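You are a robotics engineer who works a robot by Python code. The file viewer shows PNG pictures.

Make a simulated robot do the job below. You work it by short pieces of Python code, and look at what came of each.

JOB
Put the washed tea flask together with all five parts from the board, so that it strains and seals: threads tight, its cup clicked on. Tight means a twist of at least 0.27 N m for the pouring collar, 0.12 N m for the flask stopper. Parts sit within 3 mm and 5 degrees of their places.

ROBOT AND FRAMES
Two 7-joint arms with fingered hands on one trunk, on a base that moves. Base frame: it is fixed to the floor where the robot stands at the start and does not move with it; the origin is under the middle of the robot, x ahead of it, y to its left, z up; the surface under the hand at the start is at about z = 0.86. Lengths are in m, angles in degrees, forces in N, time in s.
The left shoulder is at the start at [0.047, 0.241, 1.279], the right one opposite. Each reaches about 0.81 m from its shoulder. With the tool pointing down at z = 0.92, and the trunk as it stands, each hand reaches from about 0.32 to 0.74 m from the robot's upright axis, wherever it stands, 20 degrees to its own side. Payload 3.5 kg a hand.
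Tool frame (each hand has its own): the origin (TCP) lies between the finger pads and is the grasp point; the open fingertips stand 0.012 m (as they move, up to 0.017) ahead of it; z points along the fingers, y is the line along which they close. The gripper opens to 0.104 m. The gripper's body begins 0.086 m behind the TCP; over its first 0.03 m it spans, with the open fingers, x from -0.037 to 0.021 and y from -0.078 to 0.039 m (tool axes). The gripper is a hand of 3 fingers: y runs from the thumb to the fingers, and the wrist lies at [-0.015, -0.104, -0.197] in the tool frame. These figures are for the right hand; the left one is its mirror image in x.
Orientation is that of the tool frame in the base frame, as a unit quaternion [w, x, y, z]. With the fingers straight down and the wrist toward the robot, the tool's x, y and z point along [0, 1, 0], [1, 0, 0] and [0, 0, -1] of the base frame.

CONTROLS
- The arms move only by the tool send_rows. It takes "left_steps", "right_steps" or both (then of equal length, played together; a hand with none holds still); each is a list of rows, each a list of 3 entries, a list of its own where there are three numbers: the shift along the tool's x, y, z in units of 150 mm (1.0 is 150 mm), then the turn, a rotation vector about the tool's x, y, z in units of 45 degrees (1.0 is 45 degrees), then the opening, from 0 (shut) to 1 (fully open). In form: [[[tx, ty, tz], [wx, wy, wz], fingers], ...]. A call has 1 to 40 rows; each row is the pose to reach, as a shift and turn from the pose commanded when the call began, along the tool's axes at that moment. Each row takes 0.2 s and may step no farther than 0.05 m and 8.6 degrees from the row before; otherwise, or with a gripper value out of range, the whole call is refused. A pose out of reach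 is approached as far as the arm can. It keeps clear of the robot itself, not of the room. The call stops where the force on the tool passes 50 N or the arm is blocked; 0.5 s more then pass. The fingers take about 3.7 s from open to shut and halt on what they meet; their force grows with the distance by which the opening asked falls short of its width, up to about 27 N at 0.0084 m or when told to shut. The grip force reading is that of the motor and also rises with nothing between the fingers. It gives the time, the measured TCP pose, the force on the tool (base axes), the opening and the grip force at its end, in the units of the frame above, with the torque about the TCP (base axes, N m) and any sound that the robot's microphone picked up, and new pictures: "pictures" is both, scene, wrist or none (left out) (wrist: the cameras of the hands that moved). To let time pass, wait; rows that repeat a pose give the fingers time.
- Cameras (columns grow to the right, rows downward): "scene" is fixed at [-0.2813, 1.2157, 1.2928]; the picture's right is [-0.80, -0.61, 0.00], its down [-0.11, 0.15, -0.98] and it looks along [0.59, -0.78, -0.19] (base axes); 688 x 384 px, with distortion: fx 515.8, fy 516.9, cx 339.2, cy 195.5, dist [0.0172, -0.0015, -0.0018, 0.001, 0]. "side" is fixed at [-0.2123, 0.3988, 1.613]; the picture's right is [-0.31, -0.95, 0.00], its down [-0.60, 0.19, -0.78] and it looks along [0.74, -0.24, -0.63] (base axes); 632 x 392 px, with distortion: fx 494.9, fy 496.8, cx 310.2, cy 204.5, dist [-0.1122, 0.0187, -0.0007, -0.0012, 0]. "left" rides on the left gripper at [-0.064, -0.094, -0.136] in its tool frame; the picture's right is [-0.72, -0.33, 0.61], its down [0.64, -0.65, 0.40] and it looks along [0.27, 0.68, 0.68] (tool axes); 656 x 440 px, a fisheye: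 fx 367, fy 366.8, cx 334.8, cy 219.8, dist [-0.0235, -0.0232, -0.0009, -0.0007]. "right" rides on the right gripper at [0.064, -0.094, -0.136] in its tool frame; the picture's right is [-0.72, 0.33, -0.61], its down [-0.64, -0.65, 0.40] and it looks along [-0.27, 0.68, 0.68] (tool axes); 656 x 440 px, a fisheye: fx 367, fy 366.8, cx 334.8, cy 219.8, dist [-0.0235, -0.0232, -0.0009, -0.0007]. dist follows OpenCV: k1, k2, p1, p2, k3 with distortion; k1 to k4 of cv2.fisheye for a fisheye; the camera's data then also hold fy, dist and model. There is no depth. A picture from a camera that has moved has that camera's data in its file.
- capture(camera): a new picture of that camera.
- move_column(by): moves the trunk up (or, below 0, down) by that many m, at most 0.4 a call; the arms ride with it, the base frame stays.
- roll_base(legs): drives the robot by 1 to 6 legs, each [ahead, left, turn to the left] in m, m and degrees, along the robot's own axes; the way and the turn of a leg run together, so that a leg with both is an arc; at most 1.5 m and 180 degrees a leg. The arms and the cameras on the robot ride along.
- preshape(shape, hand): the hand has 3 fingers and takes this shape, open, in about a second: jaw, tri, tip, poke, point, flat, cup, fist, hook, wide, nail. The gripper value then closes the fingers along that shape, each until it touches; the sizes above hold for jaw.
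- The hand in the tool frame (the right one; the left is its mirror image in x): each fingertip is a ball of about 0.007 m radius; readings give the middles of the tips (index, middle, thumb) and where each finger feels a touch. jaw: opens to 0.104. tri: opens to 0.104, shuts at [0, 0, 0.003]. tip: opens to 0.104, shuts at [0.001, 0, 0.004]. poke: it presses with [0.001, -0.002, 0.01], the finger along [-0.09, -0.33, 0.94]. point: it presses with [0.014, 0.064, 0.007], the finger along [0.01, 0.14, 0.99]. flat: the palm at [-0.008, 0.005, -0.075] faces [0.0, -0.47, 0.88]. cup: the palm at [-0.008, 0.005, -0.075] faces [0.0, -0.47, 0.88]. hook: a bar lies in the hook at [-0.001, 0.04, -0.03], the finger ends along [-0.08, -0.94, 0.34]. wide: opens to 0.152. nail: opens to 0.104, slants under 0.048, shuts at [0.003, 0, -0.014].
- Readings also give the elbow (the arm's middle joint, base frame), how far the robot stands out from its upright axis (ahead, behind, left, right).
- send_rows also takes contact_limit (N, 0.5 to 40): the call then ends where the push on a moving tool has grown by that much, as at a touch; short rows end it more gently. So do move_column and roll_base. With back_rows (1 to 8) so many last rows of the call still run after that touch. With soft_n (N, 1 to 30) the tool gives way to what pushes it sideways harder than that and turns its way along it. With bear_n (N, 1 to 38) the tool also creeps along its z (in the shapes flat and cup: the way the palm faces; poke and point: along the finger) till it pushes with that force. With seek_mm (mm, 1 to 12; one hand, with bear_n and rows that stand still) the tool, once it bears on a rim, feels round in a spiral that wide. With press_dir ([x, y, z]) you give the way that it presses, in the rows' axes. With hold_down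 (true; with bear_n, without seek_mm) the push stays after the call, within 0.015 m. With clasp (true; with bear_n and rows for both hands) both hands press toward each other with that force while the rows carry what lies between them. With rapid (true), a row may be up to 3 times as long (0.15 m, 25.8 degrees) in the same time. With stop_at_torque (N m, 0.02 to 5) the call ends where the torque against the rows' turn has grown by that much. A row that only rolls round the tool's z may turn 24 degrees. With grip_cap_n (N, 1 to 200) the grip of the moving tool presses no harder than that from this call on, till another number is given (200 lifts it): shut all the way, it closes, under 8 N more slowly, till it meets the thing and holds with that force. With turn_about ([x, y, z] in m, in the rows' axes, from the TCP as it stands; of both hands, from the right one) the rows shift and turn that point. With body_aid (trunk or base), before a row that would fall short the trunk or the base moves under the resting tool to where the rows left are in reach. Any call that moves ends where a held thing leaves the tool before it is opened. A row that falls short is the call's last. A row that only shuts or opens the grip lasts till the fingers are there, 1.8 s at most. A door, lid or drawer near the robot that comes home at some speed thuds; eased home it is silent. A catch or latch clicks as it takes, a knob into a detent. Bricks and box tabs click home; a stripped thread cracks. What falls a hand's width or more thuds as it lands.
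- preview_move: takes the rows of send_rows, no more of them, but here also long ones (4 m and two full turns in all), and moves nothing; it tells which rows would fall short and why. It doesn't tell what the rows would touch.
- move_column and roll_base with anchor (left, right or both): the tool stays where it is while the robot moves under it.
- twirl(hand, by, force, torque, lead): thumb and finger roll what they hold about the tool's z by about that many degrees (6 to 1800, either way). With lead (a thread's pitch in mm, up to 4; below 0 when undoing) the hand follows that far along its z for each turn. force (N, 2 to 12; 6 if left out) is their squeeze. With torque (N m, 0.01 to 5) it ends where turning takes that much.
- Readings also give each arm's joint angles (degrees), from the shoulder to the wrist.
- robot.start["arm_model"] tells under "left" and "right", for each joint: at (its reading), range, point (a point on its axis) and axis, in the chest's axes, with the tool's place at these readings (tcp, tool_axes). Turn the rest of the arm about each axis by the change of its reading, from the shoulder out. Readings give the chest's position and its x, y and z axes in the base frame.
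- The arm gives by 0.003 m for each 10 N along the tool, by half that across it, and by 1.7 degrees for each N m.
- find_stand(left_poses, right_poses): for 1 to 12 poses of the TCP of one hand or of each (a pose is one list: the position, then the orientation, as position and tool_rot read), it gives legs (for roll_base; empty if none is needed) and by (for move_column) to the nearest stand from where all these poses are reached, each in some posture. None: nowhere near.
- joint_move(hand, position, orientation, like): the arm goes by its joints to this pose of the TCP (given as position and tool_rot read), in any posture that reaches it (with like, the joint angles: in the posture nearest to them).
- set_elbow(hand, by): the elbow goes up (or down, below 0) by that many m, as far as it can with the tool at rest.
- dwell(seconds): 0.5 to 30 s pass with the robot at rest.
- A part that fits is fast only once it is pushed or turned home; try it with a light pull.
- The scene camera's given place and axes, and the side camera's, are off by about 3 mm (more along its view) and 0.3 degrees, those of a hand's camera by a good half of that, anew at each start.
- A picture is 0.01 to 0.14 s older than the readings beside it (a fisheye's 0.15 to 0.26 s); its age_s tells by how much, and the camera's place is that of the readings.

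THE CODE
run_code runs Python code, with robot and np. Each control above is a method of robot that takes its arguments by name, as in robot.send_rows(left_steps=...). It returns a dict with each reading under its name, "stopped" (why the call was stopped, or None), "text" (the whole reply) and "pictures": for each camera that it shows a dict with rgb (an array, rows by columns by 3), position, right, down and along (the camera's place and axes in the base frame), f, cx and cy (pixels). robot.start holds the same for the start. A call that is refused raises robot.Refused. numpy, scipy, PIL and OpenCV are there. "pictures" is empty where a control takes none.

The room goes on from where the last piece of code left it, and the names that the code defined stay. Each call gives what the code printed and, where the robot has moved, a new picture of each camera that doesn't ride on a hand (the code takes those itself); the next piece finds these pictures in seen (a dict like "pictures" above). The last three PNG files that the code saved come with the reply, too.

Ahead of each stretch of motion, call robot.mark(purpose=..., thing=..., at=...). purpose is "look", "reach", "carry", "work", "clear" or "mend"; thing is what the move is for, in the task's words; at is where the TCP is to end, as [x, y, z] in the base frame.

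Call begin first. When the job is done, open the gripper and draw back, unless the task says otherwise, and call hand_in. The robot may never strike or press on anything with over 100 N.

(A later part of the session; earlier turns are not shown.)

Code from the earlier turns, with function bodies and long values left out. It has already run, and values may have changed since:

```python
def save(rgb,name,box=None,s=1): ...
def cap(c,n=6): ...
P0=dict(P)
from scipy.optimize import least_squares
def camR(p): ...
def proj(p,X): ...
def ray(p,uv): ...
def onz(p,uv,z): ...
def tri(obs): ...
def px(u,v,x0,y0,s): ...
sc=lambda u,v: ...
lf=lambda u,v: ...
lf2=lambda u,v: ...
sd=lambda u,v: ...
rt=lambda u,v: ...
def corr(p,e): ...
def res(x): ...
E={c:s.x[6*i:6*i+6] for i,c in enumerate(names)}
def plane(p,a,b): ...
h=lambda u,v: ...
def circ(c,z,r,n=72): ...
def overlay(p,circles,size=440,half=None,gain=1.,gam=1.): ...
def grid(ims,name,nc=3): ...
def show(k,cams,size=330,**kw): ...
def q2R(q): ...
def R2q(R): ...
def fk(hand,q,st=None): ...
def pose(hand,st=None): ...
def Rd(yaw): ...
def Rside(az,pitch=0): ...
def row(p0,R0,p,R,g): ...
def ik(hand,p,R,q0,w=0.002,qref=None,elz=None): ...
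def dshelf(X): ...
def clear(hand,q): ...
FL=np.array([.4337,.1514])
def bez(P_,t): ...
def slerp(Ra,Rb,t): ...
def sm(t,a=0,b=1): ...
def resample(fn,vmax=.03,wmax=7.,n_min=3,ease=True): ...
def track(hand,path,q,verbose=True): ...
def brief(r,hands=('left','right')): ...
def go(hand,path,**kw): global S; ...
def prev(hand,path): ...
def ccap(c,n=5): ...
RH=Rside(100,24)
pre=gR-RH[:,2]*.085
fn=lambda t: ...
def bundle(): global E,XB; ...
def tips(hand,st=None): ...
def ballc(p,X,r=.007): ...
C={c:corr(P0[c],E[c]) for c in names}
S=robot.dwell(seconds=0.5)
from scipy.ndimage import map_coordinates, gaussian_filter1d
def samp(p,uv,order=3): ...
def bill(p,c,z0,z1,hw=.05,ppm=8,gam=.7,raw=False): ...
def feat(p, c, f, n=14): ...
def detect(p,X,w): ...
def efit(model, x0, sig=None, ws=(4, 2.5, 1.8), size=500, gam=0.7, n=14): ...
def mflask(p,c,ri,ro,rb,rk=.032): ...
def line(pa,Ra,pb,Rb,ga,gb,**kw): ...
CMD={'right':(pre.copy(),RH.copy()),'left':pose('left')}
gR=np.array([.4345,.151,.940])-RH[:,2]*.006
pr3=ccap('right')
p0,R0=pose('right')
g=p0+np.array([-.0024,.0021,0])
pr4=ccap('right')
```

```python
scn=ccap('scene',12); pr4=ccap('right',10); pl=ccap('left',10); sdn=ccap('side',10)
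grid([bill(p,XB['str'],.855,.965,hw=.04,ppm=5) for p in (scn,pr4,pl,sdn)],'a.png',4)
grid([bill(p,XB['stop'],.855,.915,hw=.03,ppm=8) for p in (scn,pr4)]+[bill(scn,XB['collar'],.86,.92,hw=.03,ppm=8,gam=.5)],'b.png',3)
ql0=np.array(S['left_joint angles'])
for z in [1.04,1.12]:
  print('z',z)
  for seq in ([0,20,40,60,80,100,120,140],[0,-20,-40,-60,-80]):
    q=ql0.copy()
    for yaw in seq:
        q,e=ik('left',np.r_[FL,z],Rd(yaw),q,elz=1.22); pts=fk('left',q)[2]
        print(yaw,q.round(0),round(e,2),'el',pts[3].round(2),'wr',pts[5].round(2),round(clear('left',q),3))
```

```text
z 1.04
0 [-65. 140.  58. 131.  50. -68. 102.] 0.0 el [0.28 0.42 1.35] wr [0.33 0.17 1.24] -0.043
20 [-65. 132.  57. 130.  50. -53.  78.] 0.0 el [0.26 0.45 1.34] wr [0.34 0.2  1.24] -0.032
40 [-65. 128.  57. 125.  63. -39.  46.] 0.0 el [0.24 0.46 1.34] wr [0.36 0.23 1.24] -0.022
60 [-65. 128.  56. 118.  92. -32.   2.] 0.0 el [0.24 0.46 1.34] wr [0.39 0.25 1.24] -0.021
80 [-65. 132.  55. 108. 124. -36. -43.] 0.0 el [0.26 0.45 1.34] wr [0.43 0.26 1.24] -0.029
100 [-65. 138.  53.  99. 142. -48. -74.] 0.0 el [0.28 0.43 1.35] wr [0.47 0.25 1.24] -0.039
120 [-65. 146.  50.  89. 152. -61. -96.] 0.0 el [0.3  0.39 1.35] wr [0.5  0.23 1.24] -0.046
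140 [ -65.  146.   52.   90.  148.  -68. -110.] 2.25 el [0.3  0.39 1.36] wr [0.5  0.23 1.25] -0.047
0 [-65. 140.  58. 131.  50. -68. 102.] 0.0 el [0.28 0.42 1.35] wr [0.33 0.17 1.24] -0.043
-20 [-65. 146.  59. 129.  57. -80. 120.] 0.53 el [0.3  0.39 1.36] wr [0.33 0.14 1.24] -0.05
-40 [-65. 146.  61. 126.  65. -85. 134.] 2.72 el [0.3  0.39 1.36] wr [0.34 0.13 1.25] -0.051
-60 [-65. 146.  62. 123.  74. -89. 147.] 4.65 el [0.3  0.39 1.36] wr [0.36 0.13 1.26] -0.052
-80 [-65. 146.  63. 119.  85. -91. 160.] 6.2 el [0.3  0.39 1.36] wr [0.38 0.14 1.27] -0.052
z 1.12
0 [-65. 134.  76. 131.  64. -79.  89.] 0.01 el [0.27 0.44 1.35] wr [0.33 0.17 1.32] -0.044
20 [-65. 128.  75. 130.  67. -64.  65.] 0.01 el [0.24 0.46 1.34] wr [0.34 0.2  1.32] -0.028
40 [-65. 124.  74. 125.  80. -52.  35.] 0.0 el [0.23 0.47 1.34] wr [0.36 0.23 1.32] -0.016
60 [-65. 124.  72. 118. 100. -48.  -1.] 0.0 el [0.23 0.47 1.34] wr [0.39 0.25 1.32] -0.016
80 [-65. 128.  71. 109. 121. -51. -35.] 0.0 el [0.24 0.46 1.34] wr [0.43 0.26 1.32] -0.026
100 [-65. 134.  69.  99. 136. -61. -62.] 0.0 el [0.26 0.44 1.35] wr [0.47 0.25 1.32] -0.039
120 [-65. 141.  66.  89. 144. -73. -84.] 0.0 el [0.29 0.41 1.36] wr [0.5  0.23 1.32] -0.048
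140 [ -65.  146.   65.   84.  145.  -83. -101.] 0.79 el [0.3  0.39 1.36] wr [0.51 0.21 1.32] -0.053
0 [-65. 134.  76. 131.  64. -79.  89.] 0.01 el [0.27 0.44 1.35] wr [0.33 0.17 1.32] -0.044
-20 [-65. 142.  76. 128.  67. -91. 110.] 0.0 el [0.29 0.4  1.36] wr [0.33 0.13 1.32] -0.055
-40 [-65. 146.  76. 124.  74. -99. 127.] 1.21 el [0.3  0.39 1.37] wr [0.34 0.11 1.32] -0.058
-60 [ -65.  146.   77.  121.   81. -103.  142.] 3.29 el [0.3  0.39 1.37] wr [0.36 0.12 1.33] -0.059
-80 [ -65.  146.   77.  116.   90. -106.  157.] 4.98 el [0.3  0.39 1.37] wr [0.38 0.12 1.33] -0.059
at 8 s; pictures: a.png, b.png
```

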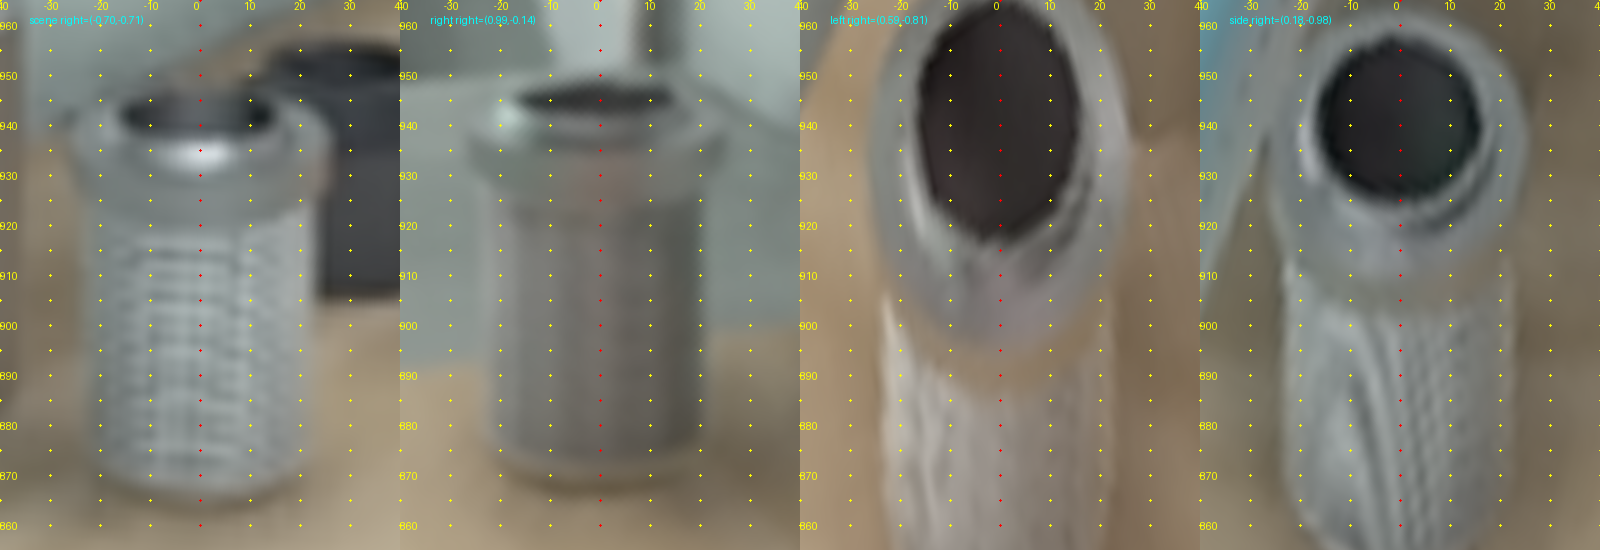

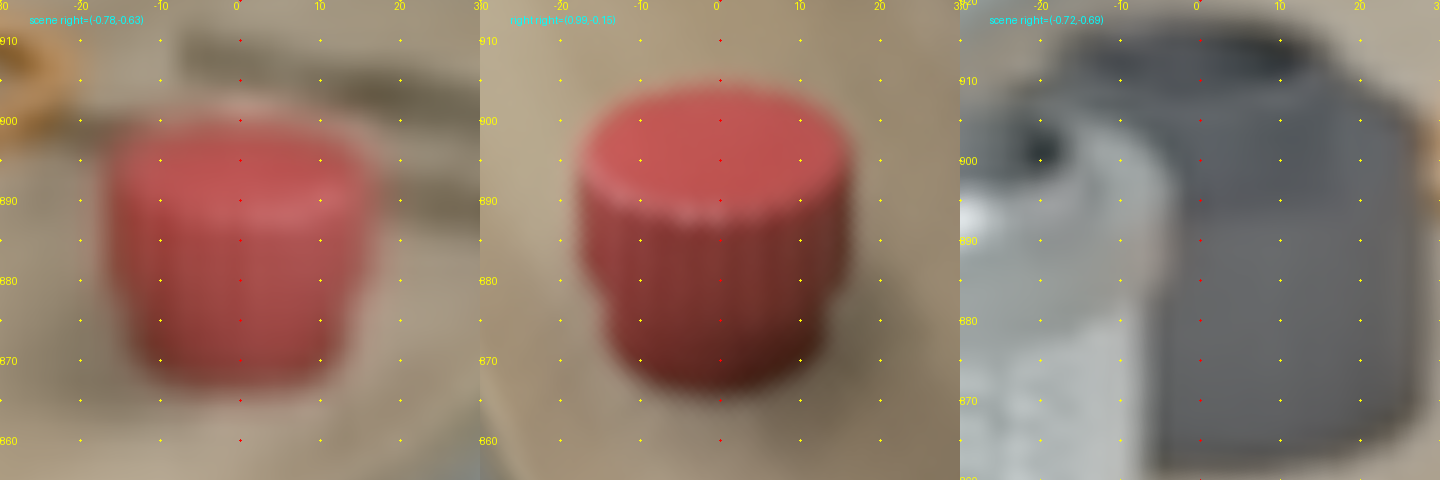

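```python
for z in [1.04,1.12]:
 for elz in [1.18,1.26]:
  print('z',z,elz)
  for seq in ([0,30,60,90,120,140],[0,-20,-40,-60]):
    q=np.array([70,45,110,130,50,-90,70.])
    for yaw in seq:
        q,e=ik('left',np.r_[FL,z],Rd(yaw),q,elz=elz); pts=fk('left',q)[2]
        print(yaw,q.round(0),round(e,2),'el',pts[3].round(2),'wr',pts[5].round(2),round(clear('left',q),3))
p,R,pts=fk('left',ql0)
grid([overlay(C[c],[ballc(C[c],pts[5],.04),ballc(C[c],pts[3],.06)],700) for c in ('scene','side')],'a.png',2)
```

```text
z 1.04 1.18
0 [  22.  -22.   -5.  131.  -24. -110.  -11.] 0.01 el [0.16 0.13 1.02] wr [0.33 0.17 1.24] 0.093
30 [  25.  -22.    7.  129.   -3. -114.  -37.] 0.96 el [0.17 0.13 1.03] wr [0.35 0.21 1.23] 0.101
60 [ 61.  52. -57. 118.  76. -67.  -3.] 0.0 el [0.23 0.46 1.18] wr [0.39 0.25 1.24] 0.093
90 [ 64.  47. -57. 104.  96. -75. -41.] 0.0 el [0.25 0.44 1.18] wr [0.45 0.26 1.24] 0.093
120 [ 68.  37. -58.  89. 104. -93. -71.] 0.0 el [0.28 0.4  1.18] wr [0.5  0.23 1.24] 0.093
140 [  70.   30.  -58.   81.  104. -106.  -88.] 0.0 el [0.3  0.37 1.18] wr [0.52 0.21 1.24] 0.093
0 [  22.  -22.   -5.  131.  -24. -110.  -11.] 0.01 el [0.16 0.13 1.02] wr [0.33 0.17 1.24] 0.093
-20 [  21.  -22.  -12.  128.  -39. -109.    7.] 0.01 el [0.15 0.12 1.02] wr [0.33 0.13 1.24] 0.093
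-40 [  23.  -22.  -17.  122.  -52. -113.   26.] 0.01 el [0.16 0.12 1.03] wr [0.34 0.1  1.24] 0.093
-60 [  23.  -22.  -20.  116.  -60. -114.   44.] 1.99 el [0.16 0.12 1.03] wr [0.36 0.07 1.22] 0.109
z 1.04 1.26
0 [  22.  -22.   -5.  131.  -24. -110.  -11.] 0.01 el [0.16 0.13 1.02] wr [0.33 0.17 1.24] 0.093
30 [  25.  -22.    7.  129.   -3. -114.  -37.] 0.96 el [0.17 0.13 1.03] wr [0.35 0.21 1.23] 0.101
60 [ 89.  57. -91. 118.  84. -49.   1.] 0.0 el [0.23 0.48 1.26] wr [0.39 0.25 1.24] 0.053
90 [ 89.  51. -91. 104. 112. -58. -46.] 0.0 el [0.26 0.46 1.26] wr [0.45 0.26 1.24] 0.049
120 [ 90.  42. -91.  89. 123. -76. -78.] 0.0 el [0.29 0.42 1.26] wr [0.5  0.23 1.24] 0.048
140 [ 90.  35. -92.  81. 124. -89. -96.] 0.0 el [0.31 0.39 1.26] wr [0.52 0.21 1.24] 0.048
0 [  22.  -22.   -5.  131.  -24. -110.  -11.] 0.01 el [0.16 0.13 1.02] wr [0.33 0.17 1.24] 0.093
-20 [  21.  -22.  -12.  128.  -39. -109.    7.] 0.01 el [0.15 0.12 1.02] wr [0.33 0.13 1.24] 0.093
-40 [  23.  -22.  -17.  122.  -52. -113.   26.] 0.01 el [0.16 0.12 1.03] wr [0.34 0.1  1.24] 0.093
-60 [  23.  -22.  -20.  116.  -60. -114.   44.] 1.99 el [0.16 0.12 1.03] wr [0.36 0.07 1.22] 0.109
z 1.12 1.18
0 [  67.   37.  -51.  131.   47. -111.   68.] 0.0 el [0.28 0.41 1.18] wr [0.33 0.17 1.32] 0.013
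30 [ 64.  45. -45. 128.  61. -91.  36.] 0.0 el [0.25 0.44 1.18] wr [0.35 0.22 1.32] 0.013
60 [ 63.  46. -42. 118.  80. -84.  -0.] 0.0 el [0.25 0.44 1.18] wr [0.39 0.25 1.32] 0.013
90 [ 65.  40. -42. 104.  96. -92. -34.] 0.0 el [0.27 0.42 1.18] wr [0.45 0.26 1.32] 0.013
120 [  68.   30.  -41.   89.  101. -109.  -61.] 0.0 el [0.3  0.37 1.18] wr [0.5  0.23 1.32] 0.013
140 [  76.   28.  -52.   81.  108. -114.  -80.] 0.0 el [0.32 0.36 1.21] wr [0.52 0.21 1.32] 0.013
0 [  67.   37.  -51.  131.   47. -111.   68.] 0.0 el [0.28 0.41 1.18] wr [0.33 0.17 1.32] 0.013
-20 [  85.   37.  -71.  128.   54. -114.   97.] 0.01 el [0.3  0.4  1.24] wr [0.33 0.13 1.32] 0.013
-40 [ 100.   32.  -88.  122.   67. -114.  123.] 0.02 el [0.32 0.37 1.31] wr [0.34 0.1  1.32] 0.0
-60 [ 108.   25.  -98.  113.   80. -114.  143.] 0.02 el [0.32 0.34 1.34] wr [0.37 0.07 1.32] -0.036
z 1.12 1.26
0 [ 88.  45. -74. 131.  57. -96.  79.] 0.0 el [0.28 0.44 1.26] wr [0.33 0.17 1.32] 0.013
30 [ 86.  54. -73. 128.  68. -74.  44.] 0.0 el [0.24 0.47 1.26] wr [0.35 0.22 1.32] 0.013
60 [ 86.  56. -72. 118.  90. -65.   1.] 0.0 el [0.24 0.47 1.26] wr [0.39 0.25 1.32] 0.013
90 [ 87.  50. -73. 104. 111. -73. -39.] 0.0 el [0.26 0.45 1.26] wr [0.45 0.26 1.32] 0.013
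120 [ 88.  40. -73.  89. 120. -90. -69.] 0.0 el [0.29 0.42 1.26] wr [0.5  0.23 1.32] 0.013
140 [  88.   33.  -73.   81.  121. -102.  -86.] 0.0 el [0.31 0.38 1.26] wr [0.52 0.21 1.32] 0.013
0 [ 88.  45. -74. 131.  57. -96.  79.] 0.0 el [0.28 0.44 1.26] wr [0.33 0.17 1.32] 0.013
-20 [  88.   38.  -75.  128.   56. -111.   99.] 0.0 el [0.3  0.4  1.26] wr [0.33 0.13 1.32] 0.013
-40 [ 100.   32.  -88.  122.   67. -114.  123.] 0.01 el [0.32 0.37 1.31] wr [0.34 0.1  1.32] 0.0
-60 [ 108.   25.  -98.  113.   80. -114.  143.] 0.01 el [0.32 0.34 1.34] wr [0.37 0.07 1.32] -0.036
at 8 s; pictures: a.png
```

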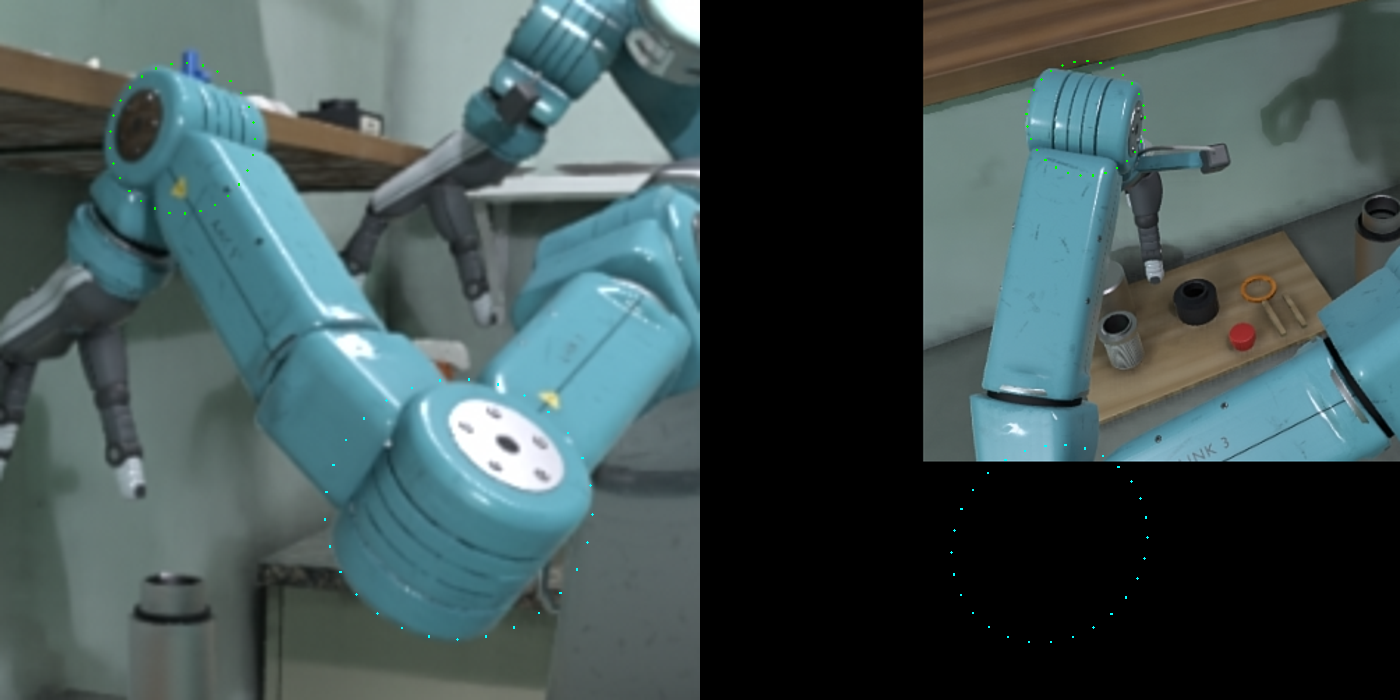

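```python
p0,R0=pose('left'); tgt=np.array([.4289,.5144,.968]); R1=Rd(45)
fn=lambda t:(bez([p0,p0+[0,0,-.10],tgt+[0,0,.09],tgt],t),slerp(R0,R1,sm(t,.15,.95)),1-.28*t)
path=resample(fn,vmax=.026)
o=track('left',path,np.array(S['left_joint angles']),False); print(len(path),[round(a[2],3) for a in o],o[-1][0])
prev('left',path)
robot.mark(purpose='reach',thing='tea strainer',at=tgt.tolist())
r=go('left',path)
pl=ccap('left'); pr=ccap('right'); scn=ccap('scene')
save(pl['rgb'],'a.png',None,2)
grid([bill(p,XB['str'],.86,1.0,hw=.055,ppm=4.5) for p in (scn,pr,pl)],'b.png',3)
print(tips('left'))
```

```text
13 [np.float64(0.004), np.float64(0.012), np.float64(0.026), np.float64(0.04), np.float64(0.055), np.float64(0.068), np.float64(0.08), np.float64(0.092), np.float64(0.106), np.float64(0.125), np.float64(0.144), np.float64(0.158), np.float64(0.165)] [ 15.2865  62.7639   2.1446  75.8677  92.2918 -76.8872 -60.6154]
every row is in reach
left fingertips at the last pose, as now bent (base frame): [[0.466, 0.469, 0.965], [0.479, 0.481, 0.964], [0.387, 0.556, 0.966]]
time: 10.5
left_position: [0.4277, 0.5167, 0.9684]
left_tool_rot: [0.002, 0.923, 0.384, -0.001]
left_force: [0.0, -0.1, -0.4]
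left_ft_torque: [-0.01, 0.0, -0.04]
left_finger_gap: 0.0768
left_finger_force: 0.0
left_shape: jaw
left_fingertips: [[-0.0059, 0.0443, 0.0036], [0.0114, 0.0447, 0.0041], [0.0004, -0.0449, 0.0025]]
left_joint angles: [15.4, 67.3, -4.2, 75.5, 98.5, -72.0, -61.2]
left_elbow: [0.0946, 0.5179, 1.1681]
right_force: [-1.1, -0.2, 0.5]
right_ft_torque: [0.01, 0.0, 0.02]
left joints allow a turn about the tool's z of: [70.0, -220.0]
chest position: [0.0267, -0.0003, 1.2818]
[[0.455  0.4813 0.9649]
 [0.4674 0.4933 0.9644]
 [0.3961 0.5486 0.9658]]
at 11 s; pictures: scene, side, a.png, b.png
```

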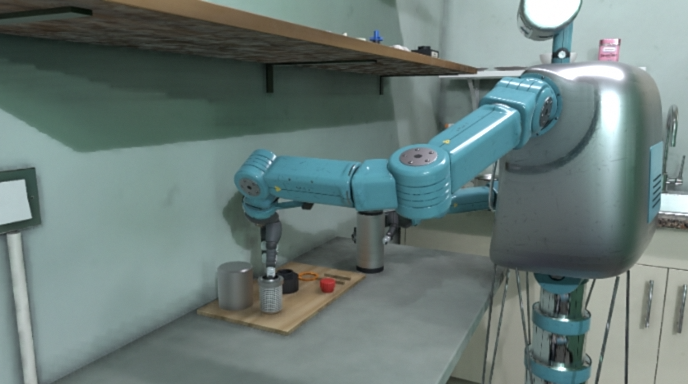

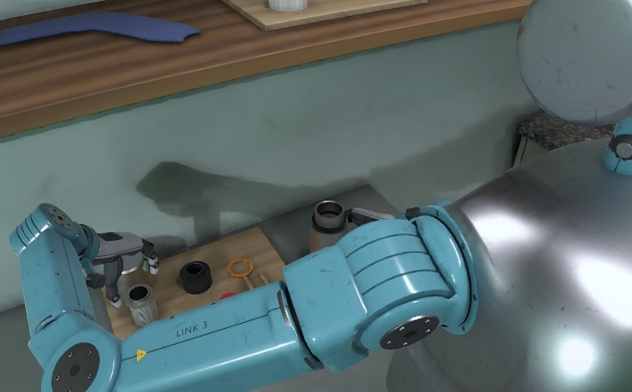

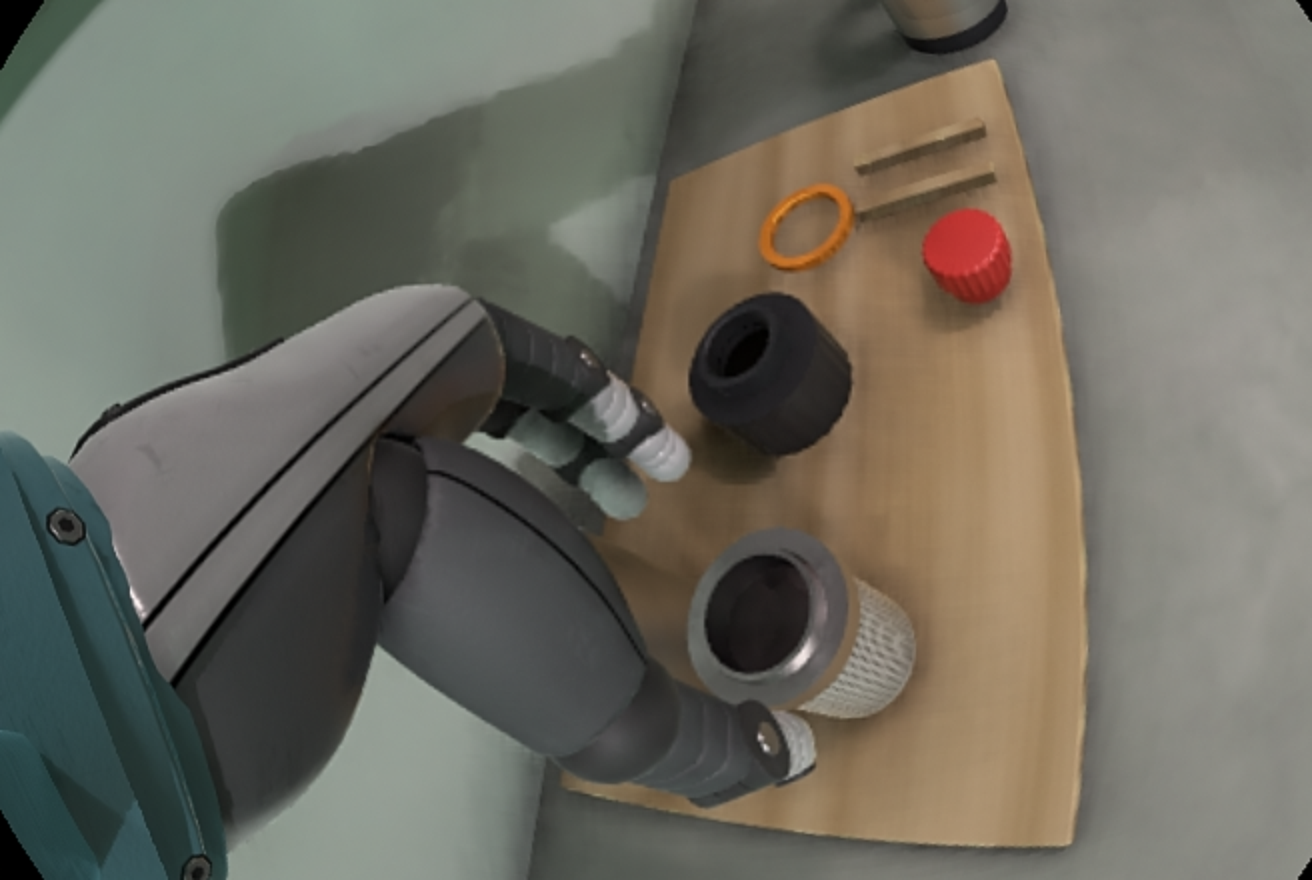

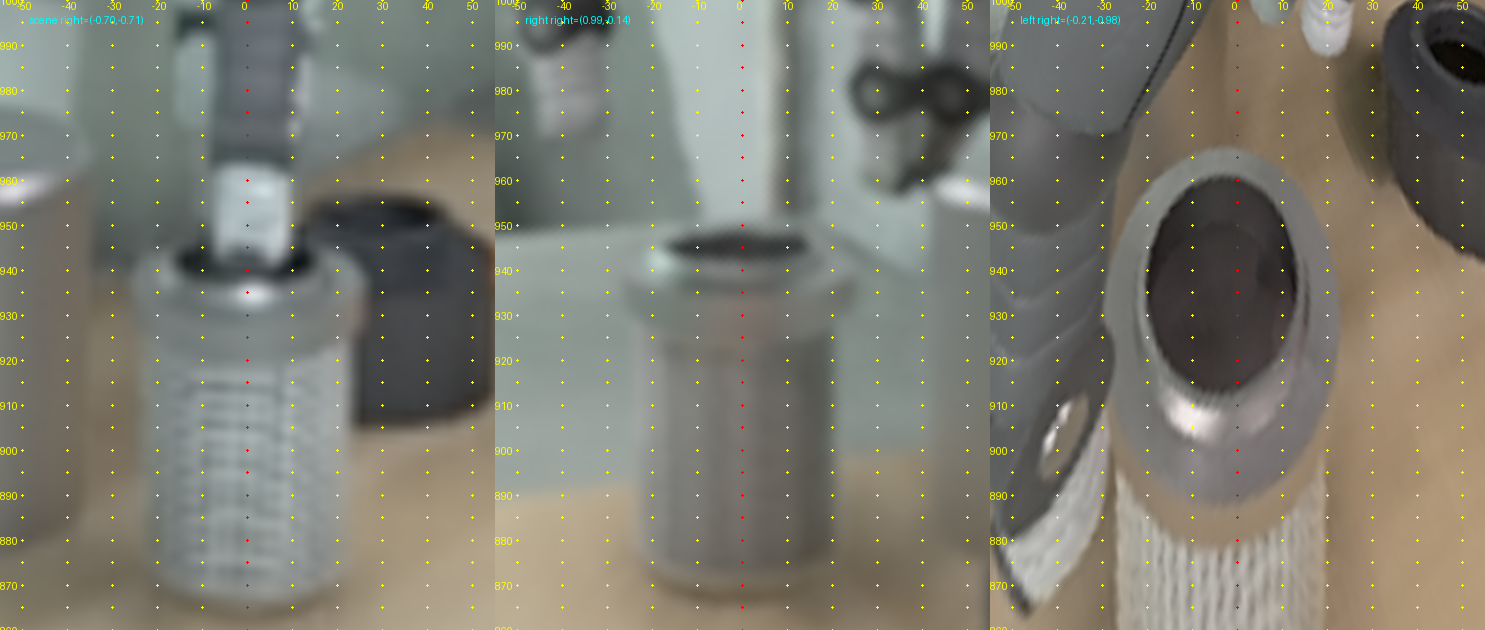

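```python
pl1=pl; pr5=pr; sd2=ccap('side'); sc2=scn
def pnp(v,pts,sp=.005,sr=.01):
    s=least_squares(lambda e:np.r_[np.concatenate([proj(corr(v,e),X)[0]-uv for X,uv in pts]),e[:3]/sp*.5,e[3:]/sr*.5],np.zeros(6),x_scale=.001)
    print('pnp dpos',s.x[:3]@camR(v)*1000,'deg',np.degrees(s.x[3:]),s.fun.round(1)); return corr(v,s.x)
pl1w=pnp(pl1,[(XB['str'],h(758,613)),(XB['stop'],h(962,245)),(XB['ring'],h(806,225)),(XB['collar'],h(738,344)),(XB['bc2'],h(669,181))])
grid([bill(pl1w,XB['str'],.82,.99,hw=.04,ppm=5),bill(pl1w,XB['collar'],.8,.97,hw=.04,ppm=5,gam=.5),bill(pl1w,XB['ring'],.8,.97,hw=.04,ppm=5),bill(pl1w,XB['stop'],.8,.97,hw=.04,ppm=5)],'a.png',4)
T=tips('left')
grid([overlay(p,[ballc(p,X) for X in T]+[circ(XB['str'],XB['str'][2],.016,30)],600) for p in (pl1,pl1['raw'],sd2,pr5)],'b.png',2)
```

```text
pnp dpos [ 0.8806 -2.097   3.5215] deg [-0.2068 -0.5486 -0.0398] [-0.1 -0.1  0.3 -0.5 -0.9  0.7  0.1  0.4  0.6 -0.5 -0.2 -0.3 -0.1 -0.2 -0.5 -0. ]
at 11 s; pictures: a.png, b.png
```

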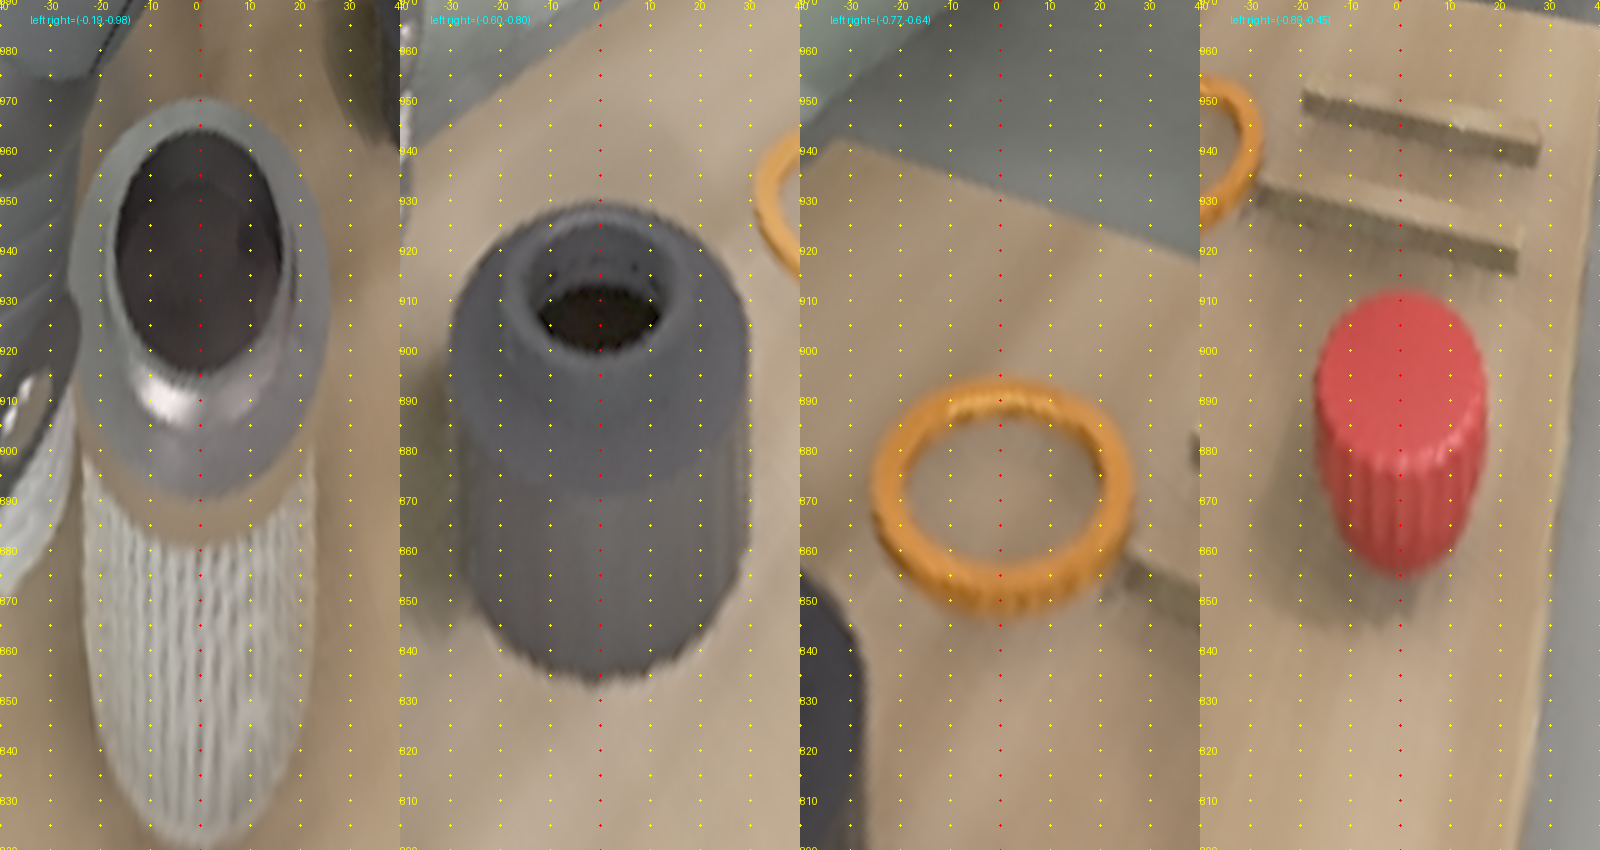

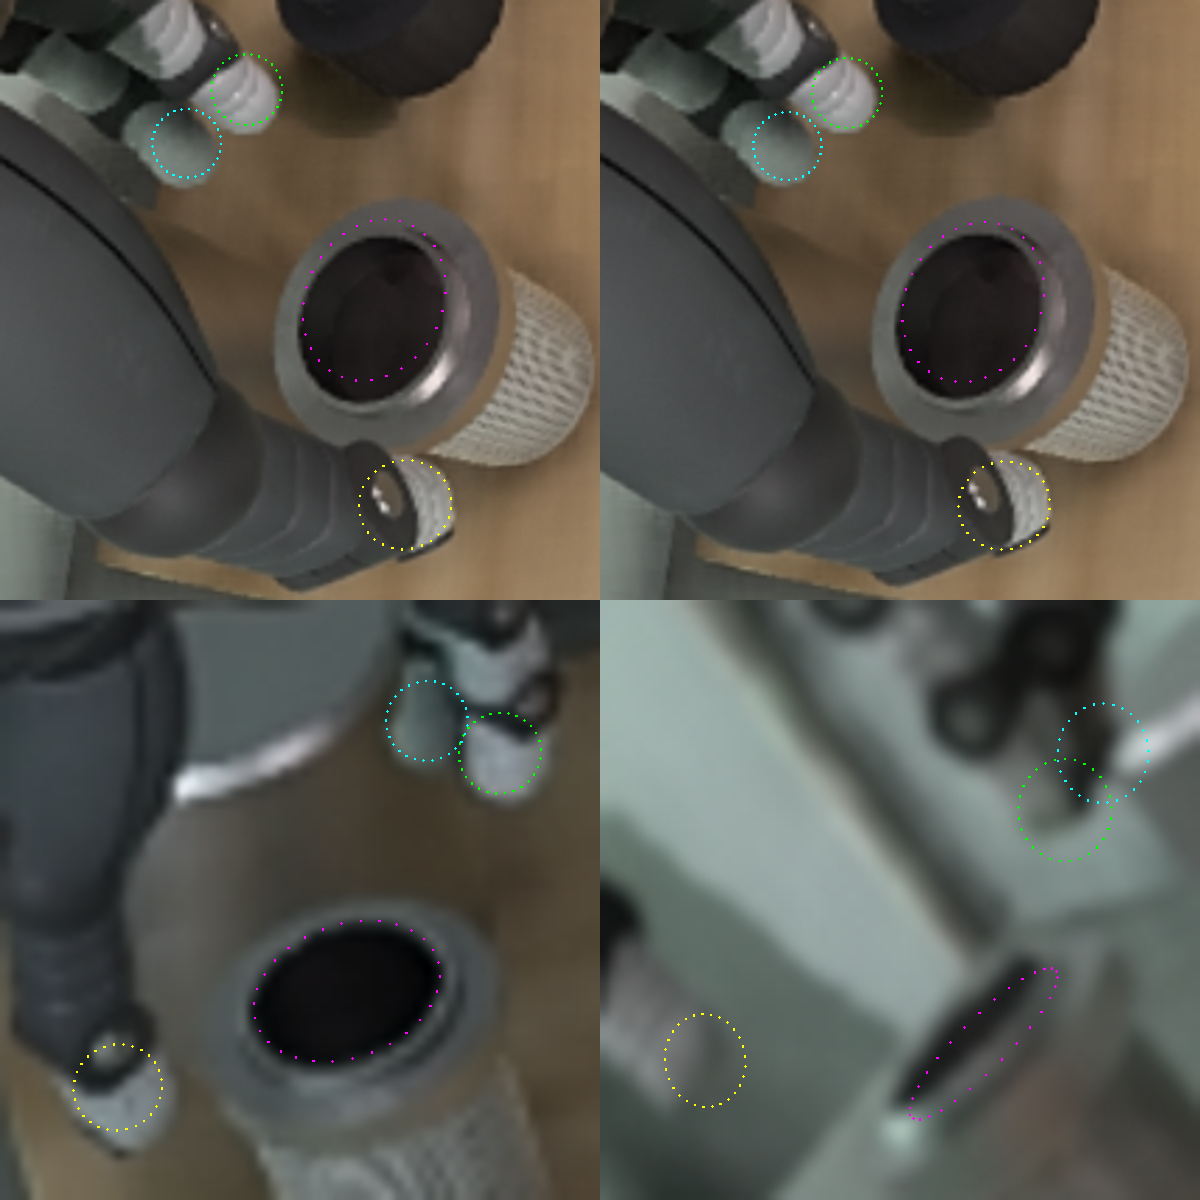

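```python
def mstr(p,x):
    c=x[:3]
    return [(p,c,('c',0,x[3],0,175)),(p,c,('c',0,x[3],180,355)),(p,c,('c',x[5],x[4],100,260)),(p,c,('c',x[5],x[4],-40,60)),(p,c,('c',x[6],x[4],-45,45)),(p,c,('s',-.035,-.06,x[7],1)),(p,c,('c',x[8],x[7],-60,60))]
x,ims=efit(lambda x:mstr(pl1w,x),[*XB['str'],.0165,.0258,-.005,-.011,.0225,-.068],sig=[.002,.002,.0002]+[.01]*6,size=700)
# fingertip calibration
def fitball(p,X,r,arcs):
    u0=proj(p,X)[0]; rp=np.mean(np.linalg.norm(proj(p,ballc(p,X,r))-u0,axis=1)); c=np.r_[u0,rp]
    t=np.radians(np.linspace(*arcs,25)); d=np.c_[np.cos(t),np.sin(t)]
    for w in (4,2.5,1.5):
        s=np.arange(-w,w,.1); a=samp(p,c[:2]+(c[2]+s)[None,:,None]*d[:,None]); g=np.linalg.norm(gaussian_filter1d(a,5,axis=1,order=1),axis=2)
        Q=c[:2]+(c[2]+s[g.argmax(1)])[:,None]*d
        c=least_squares(lambda c:np.r_[np.linalg.norm(Q-c[:2],axis=1)-c[2],(c[2]-rp)*.5],c,loss='soft_l1',f_scale=.3).x
    return c[:2]-u0,c[2]/rp*r
for p,st in ((pl1['raw'],S),(P0['left'],robot.start)):
    T=tips('left',st); print(fitball(p,T[0],.007,(-40,130)),fitball(p,T[1],.007,(-10,130)))
grid(ims,'a.png',1)
```

```text
fit [ 0.4296  0.5147  0.9423  0.0167  0.0258 -0.004  -0.012   0.0229 -0.0655] rms 0.24 sd mm [0.1486 0.0489 0.1997 0.0471 0.0562 0.1276 0.2219 0.0741 0.3375]
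(array([-2.0882,  2.2515]), np.float64(0.006745177858207256)) (array([-1.9942,  2.7207]), np.float64(0.006673136476031066))
(array([2.0261, 0.8835]), np.float64(0.005028816408782746)) (array([-2.4961, -0.0006]), np.float64(0.007126170366117595))
at 11 s; pictures: a.png
```

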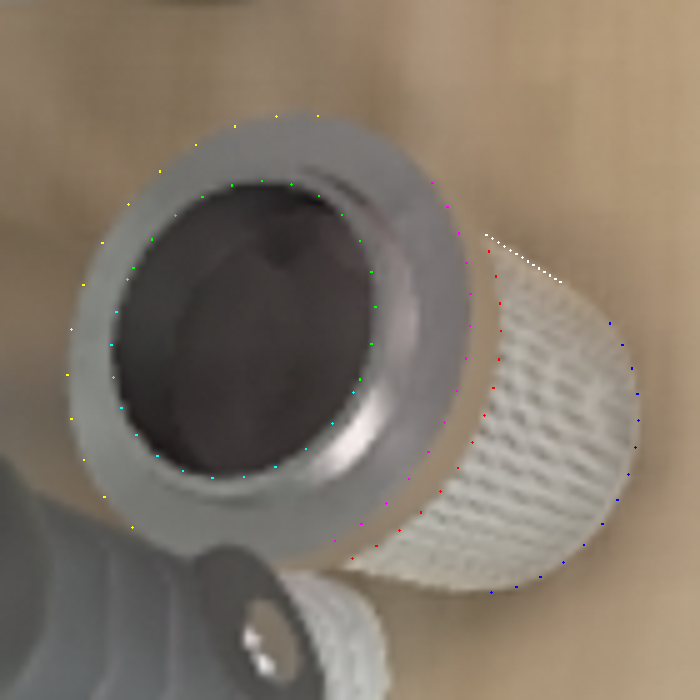

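```python
E['left']=np.array([.0008,-.0009,0,0,0,0])
def toread(pw,X,hand='left',raw=None):
    pr_=corr(raw or pw['raw'],E[hand]); return pr_['position']+((np.array(X)-pw['position'])@camR(pw).T)@camR(pr_)
xs=x.copy()
for k,X in (('str',xs[:3]),('ring',XB['ring']),('collar',XB['collar']),('stop',XB['stop'])): print(k,toread(pl1w,X),(toread(pl1w,X)-X)*1000)
```

```text
str [0.4302 0.516  0.9399] [ 0.5205  1.3765 -2.4409]
ring [0.5036 0.3197 0.8719] [ 2.4345  1.858  -1.7962]
collar [0.4893 0.4119 0.9111] [ 1.4816  1.7786 -1.9441]
stop [0.4092 0.3603 0.8914] [ 1.9928  1.2005 -2.5345]
at 11 s; pictures: none, as the robot has not moved
```

```python
OFF=np.array([.0014,.0005,0])
p0,R0=pose('left'); R1=Rd(45); g=np.array([.430,.516,.9355])-R1@OFF
robot.mark(purpose='reach',thing='tea strainer',at=g.tolist())
r=go('left',line(p0,R0,g,R1,.72,.60,vmax=.012)+[(g,R1,0)],grip_cap_n=12)
pl=ccap('left'); pr=ccap('right'); scn=ccap('scene'); sdn=ccap('side')
save(pl['rgb'],'a.png',(240,180,480,420),4)
grid([bill(p,XB['str'],.86,1.0,hw=.055,ppm=4.5) for p in (scn,pr,sdn)],'b.png',3)
print(tips('left'),g)
```

```text
time: 13.5
left_position: [0.4304, 0.5129, 0.9369]
left_tool_rot: [0.001, 0.925, 0.381, -0.001]
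left_force: [-0.5, -0.4, 0.2]
left_ft_torque: [0.02, 0.01, -0.04]
left_finger_gap: 0.0448
left_finger_force: 11.3
left_shape: jaw
left_fingertips: [[-0.006, 0.0292, 0.0043], [0.0115, 0.0293, 0.0027], [0.0001, -0.0312, 0.0028]]
left_touch: [[-0.0031, 0.0243, 0.0049], [0.0092, 0.0246, 0.0026], [-0.001, -0.0252, 0.0034]]
left_joint angles: [16.1, 63.8, -6.0, 72.3, 96.6, -70.4, -64.7]
left_elbow: [0.0998, 0.5117, 1.156]
right_force: [-0.6, 0.4, 0.7]
right_ft_torque: [-0.04, -0.05, 0.0]
left joints allow a turn about the tool's z of: [60.0, -240.0]
chest position: [0.0268, -0.0003, 1.2818]
[[0.4467 0.4879 0.9326]
 [0.4592 0.5002 0.9342]
 [0.4085 0.5351 0.9341]] [0.4287 0.5154 0.9355]
at 13 s; pictures: scene, side, a.png, b.png
```

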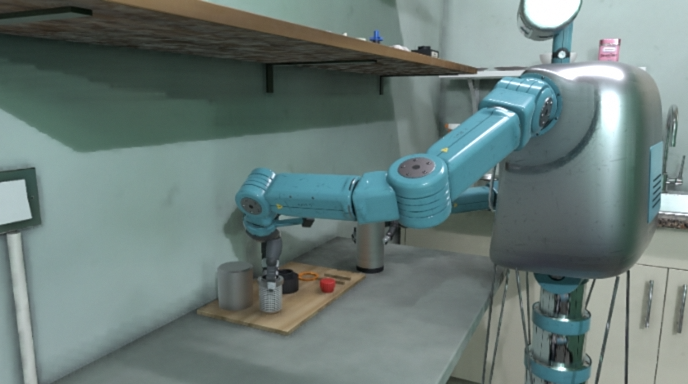

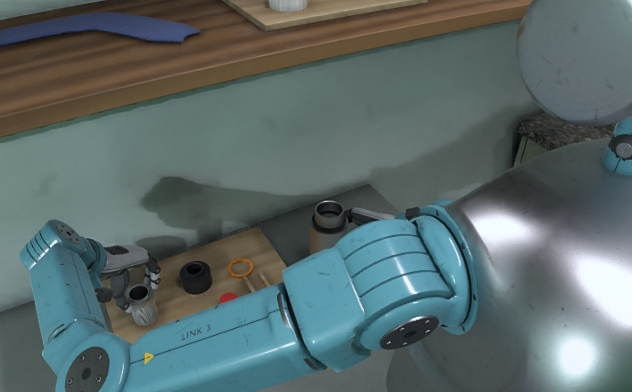

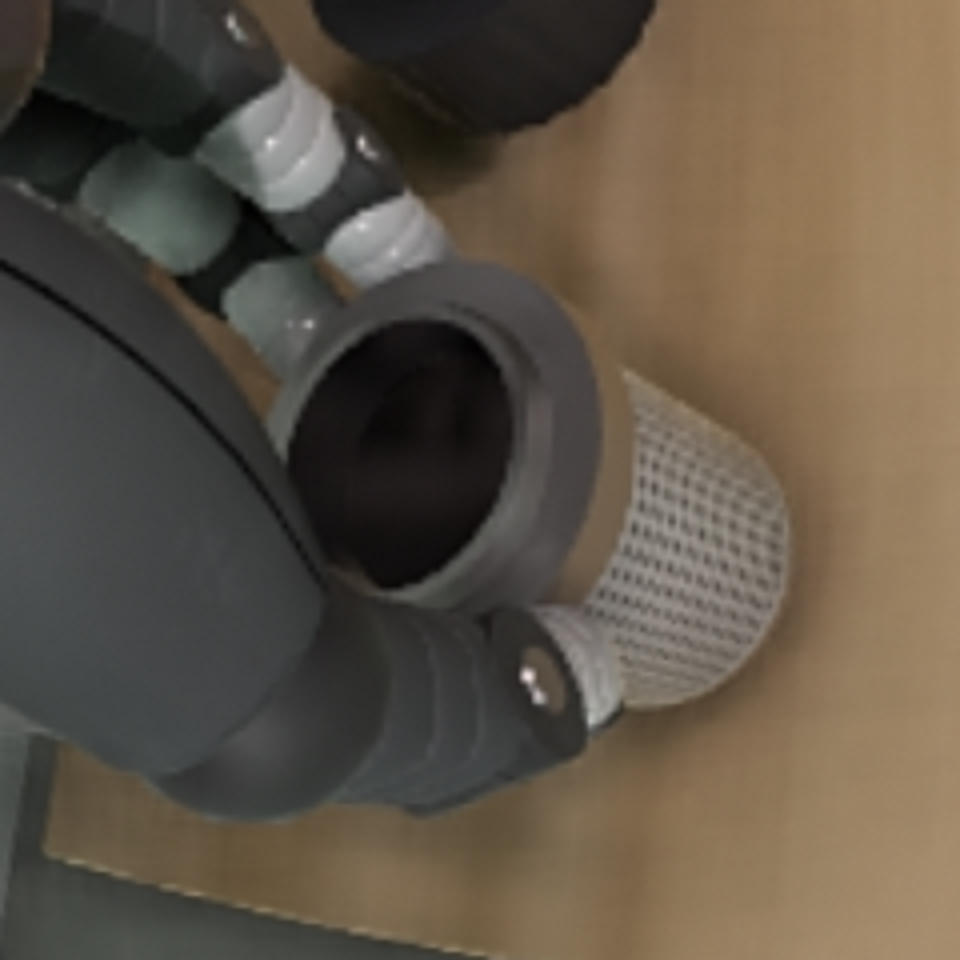

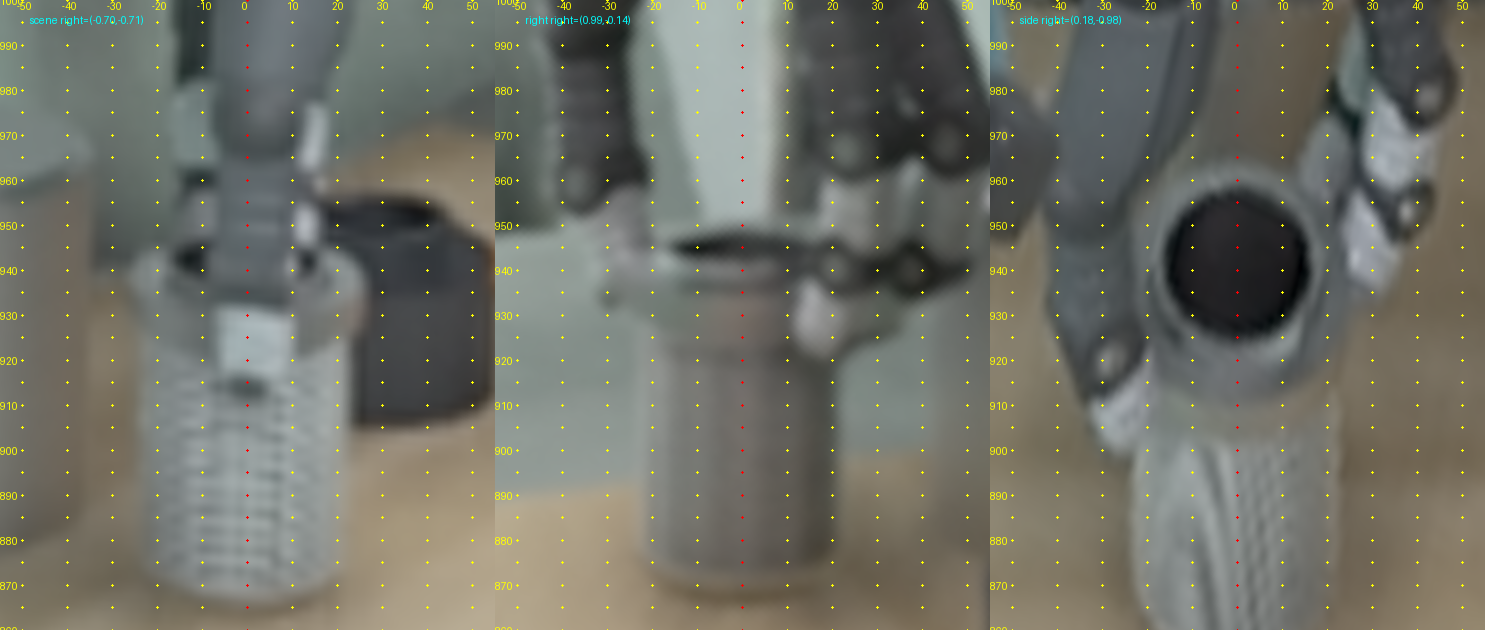

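```python
CMD['left']=(np.array([.4299,.5131,.9351]),Rd(45))
save(np.clip(scn['rgb']*2.5,0,255),'a.png',(250,40,490,110),6)
save(np.clip(scn['rgb']*2.5,0,255),'b.png',(0,0,130,50),8)
```

```text
at 13 s; pictures: a.png, b.png
```

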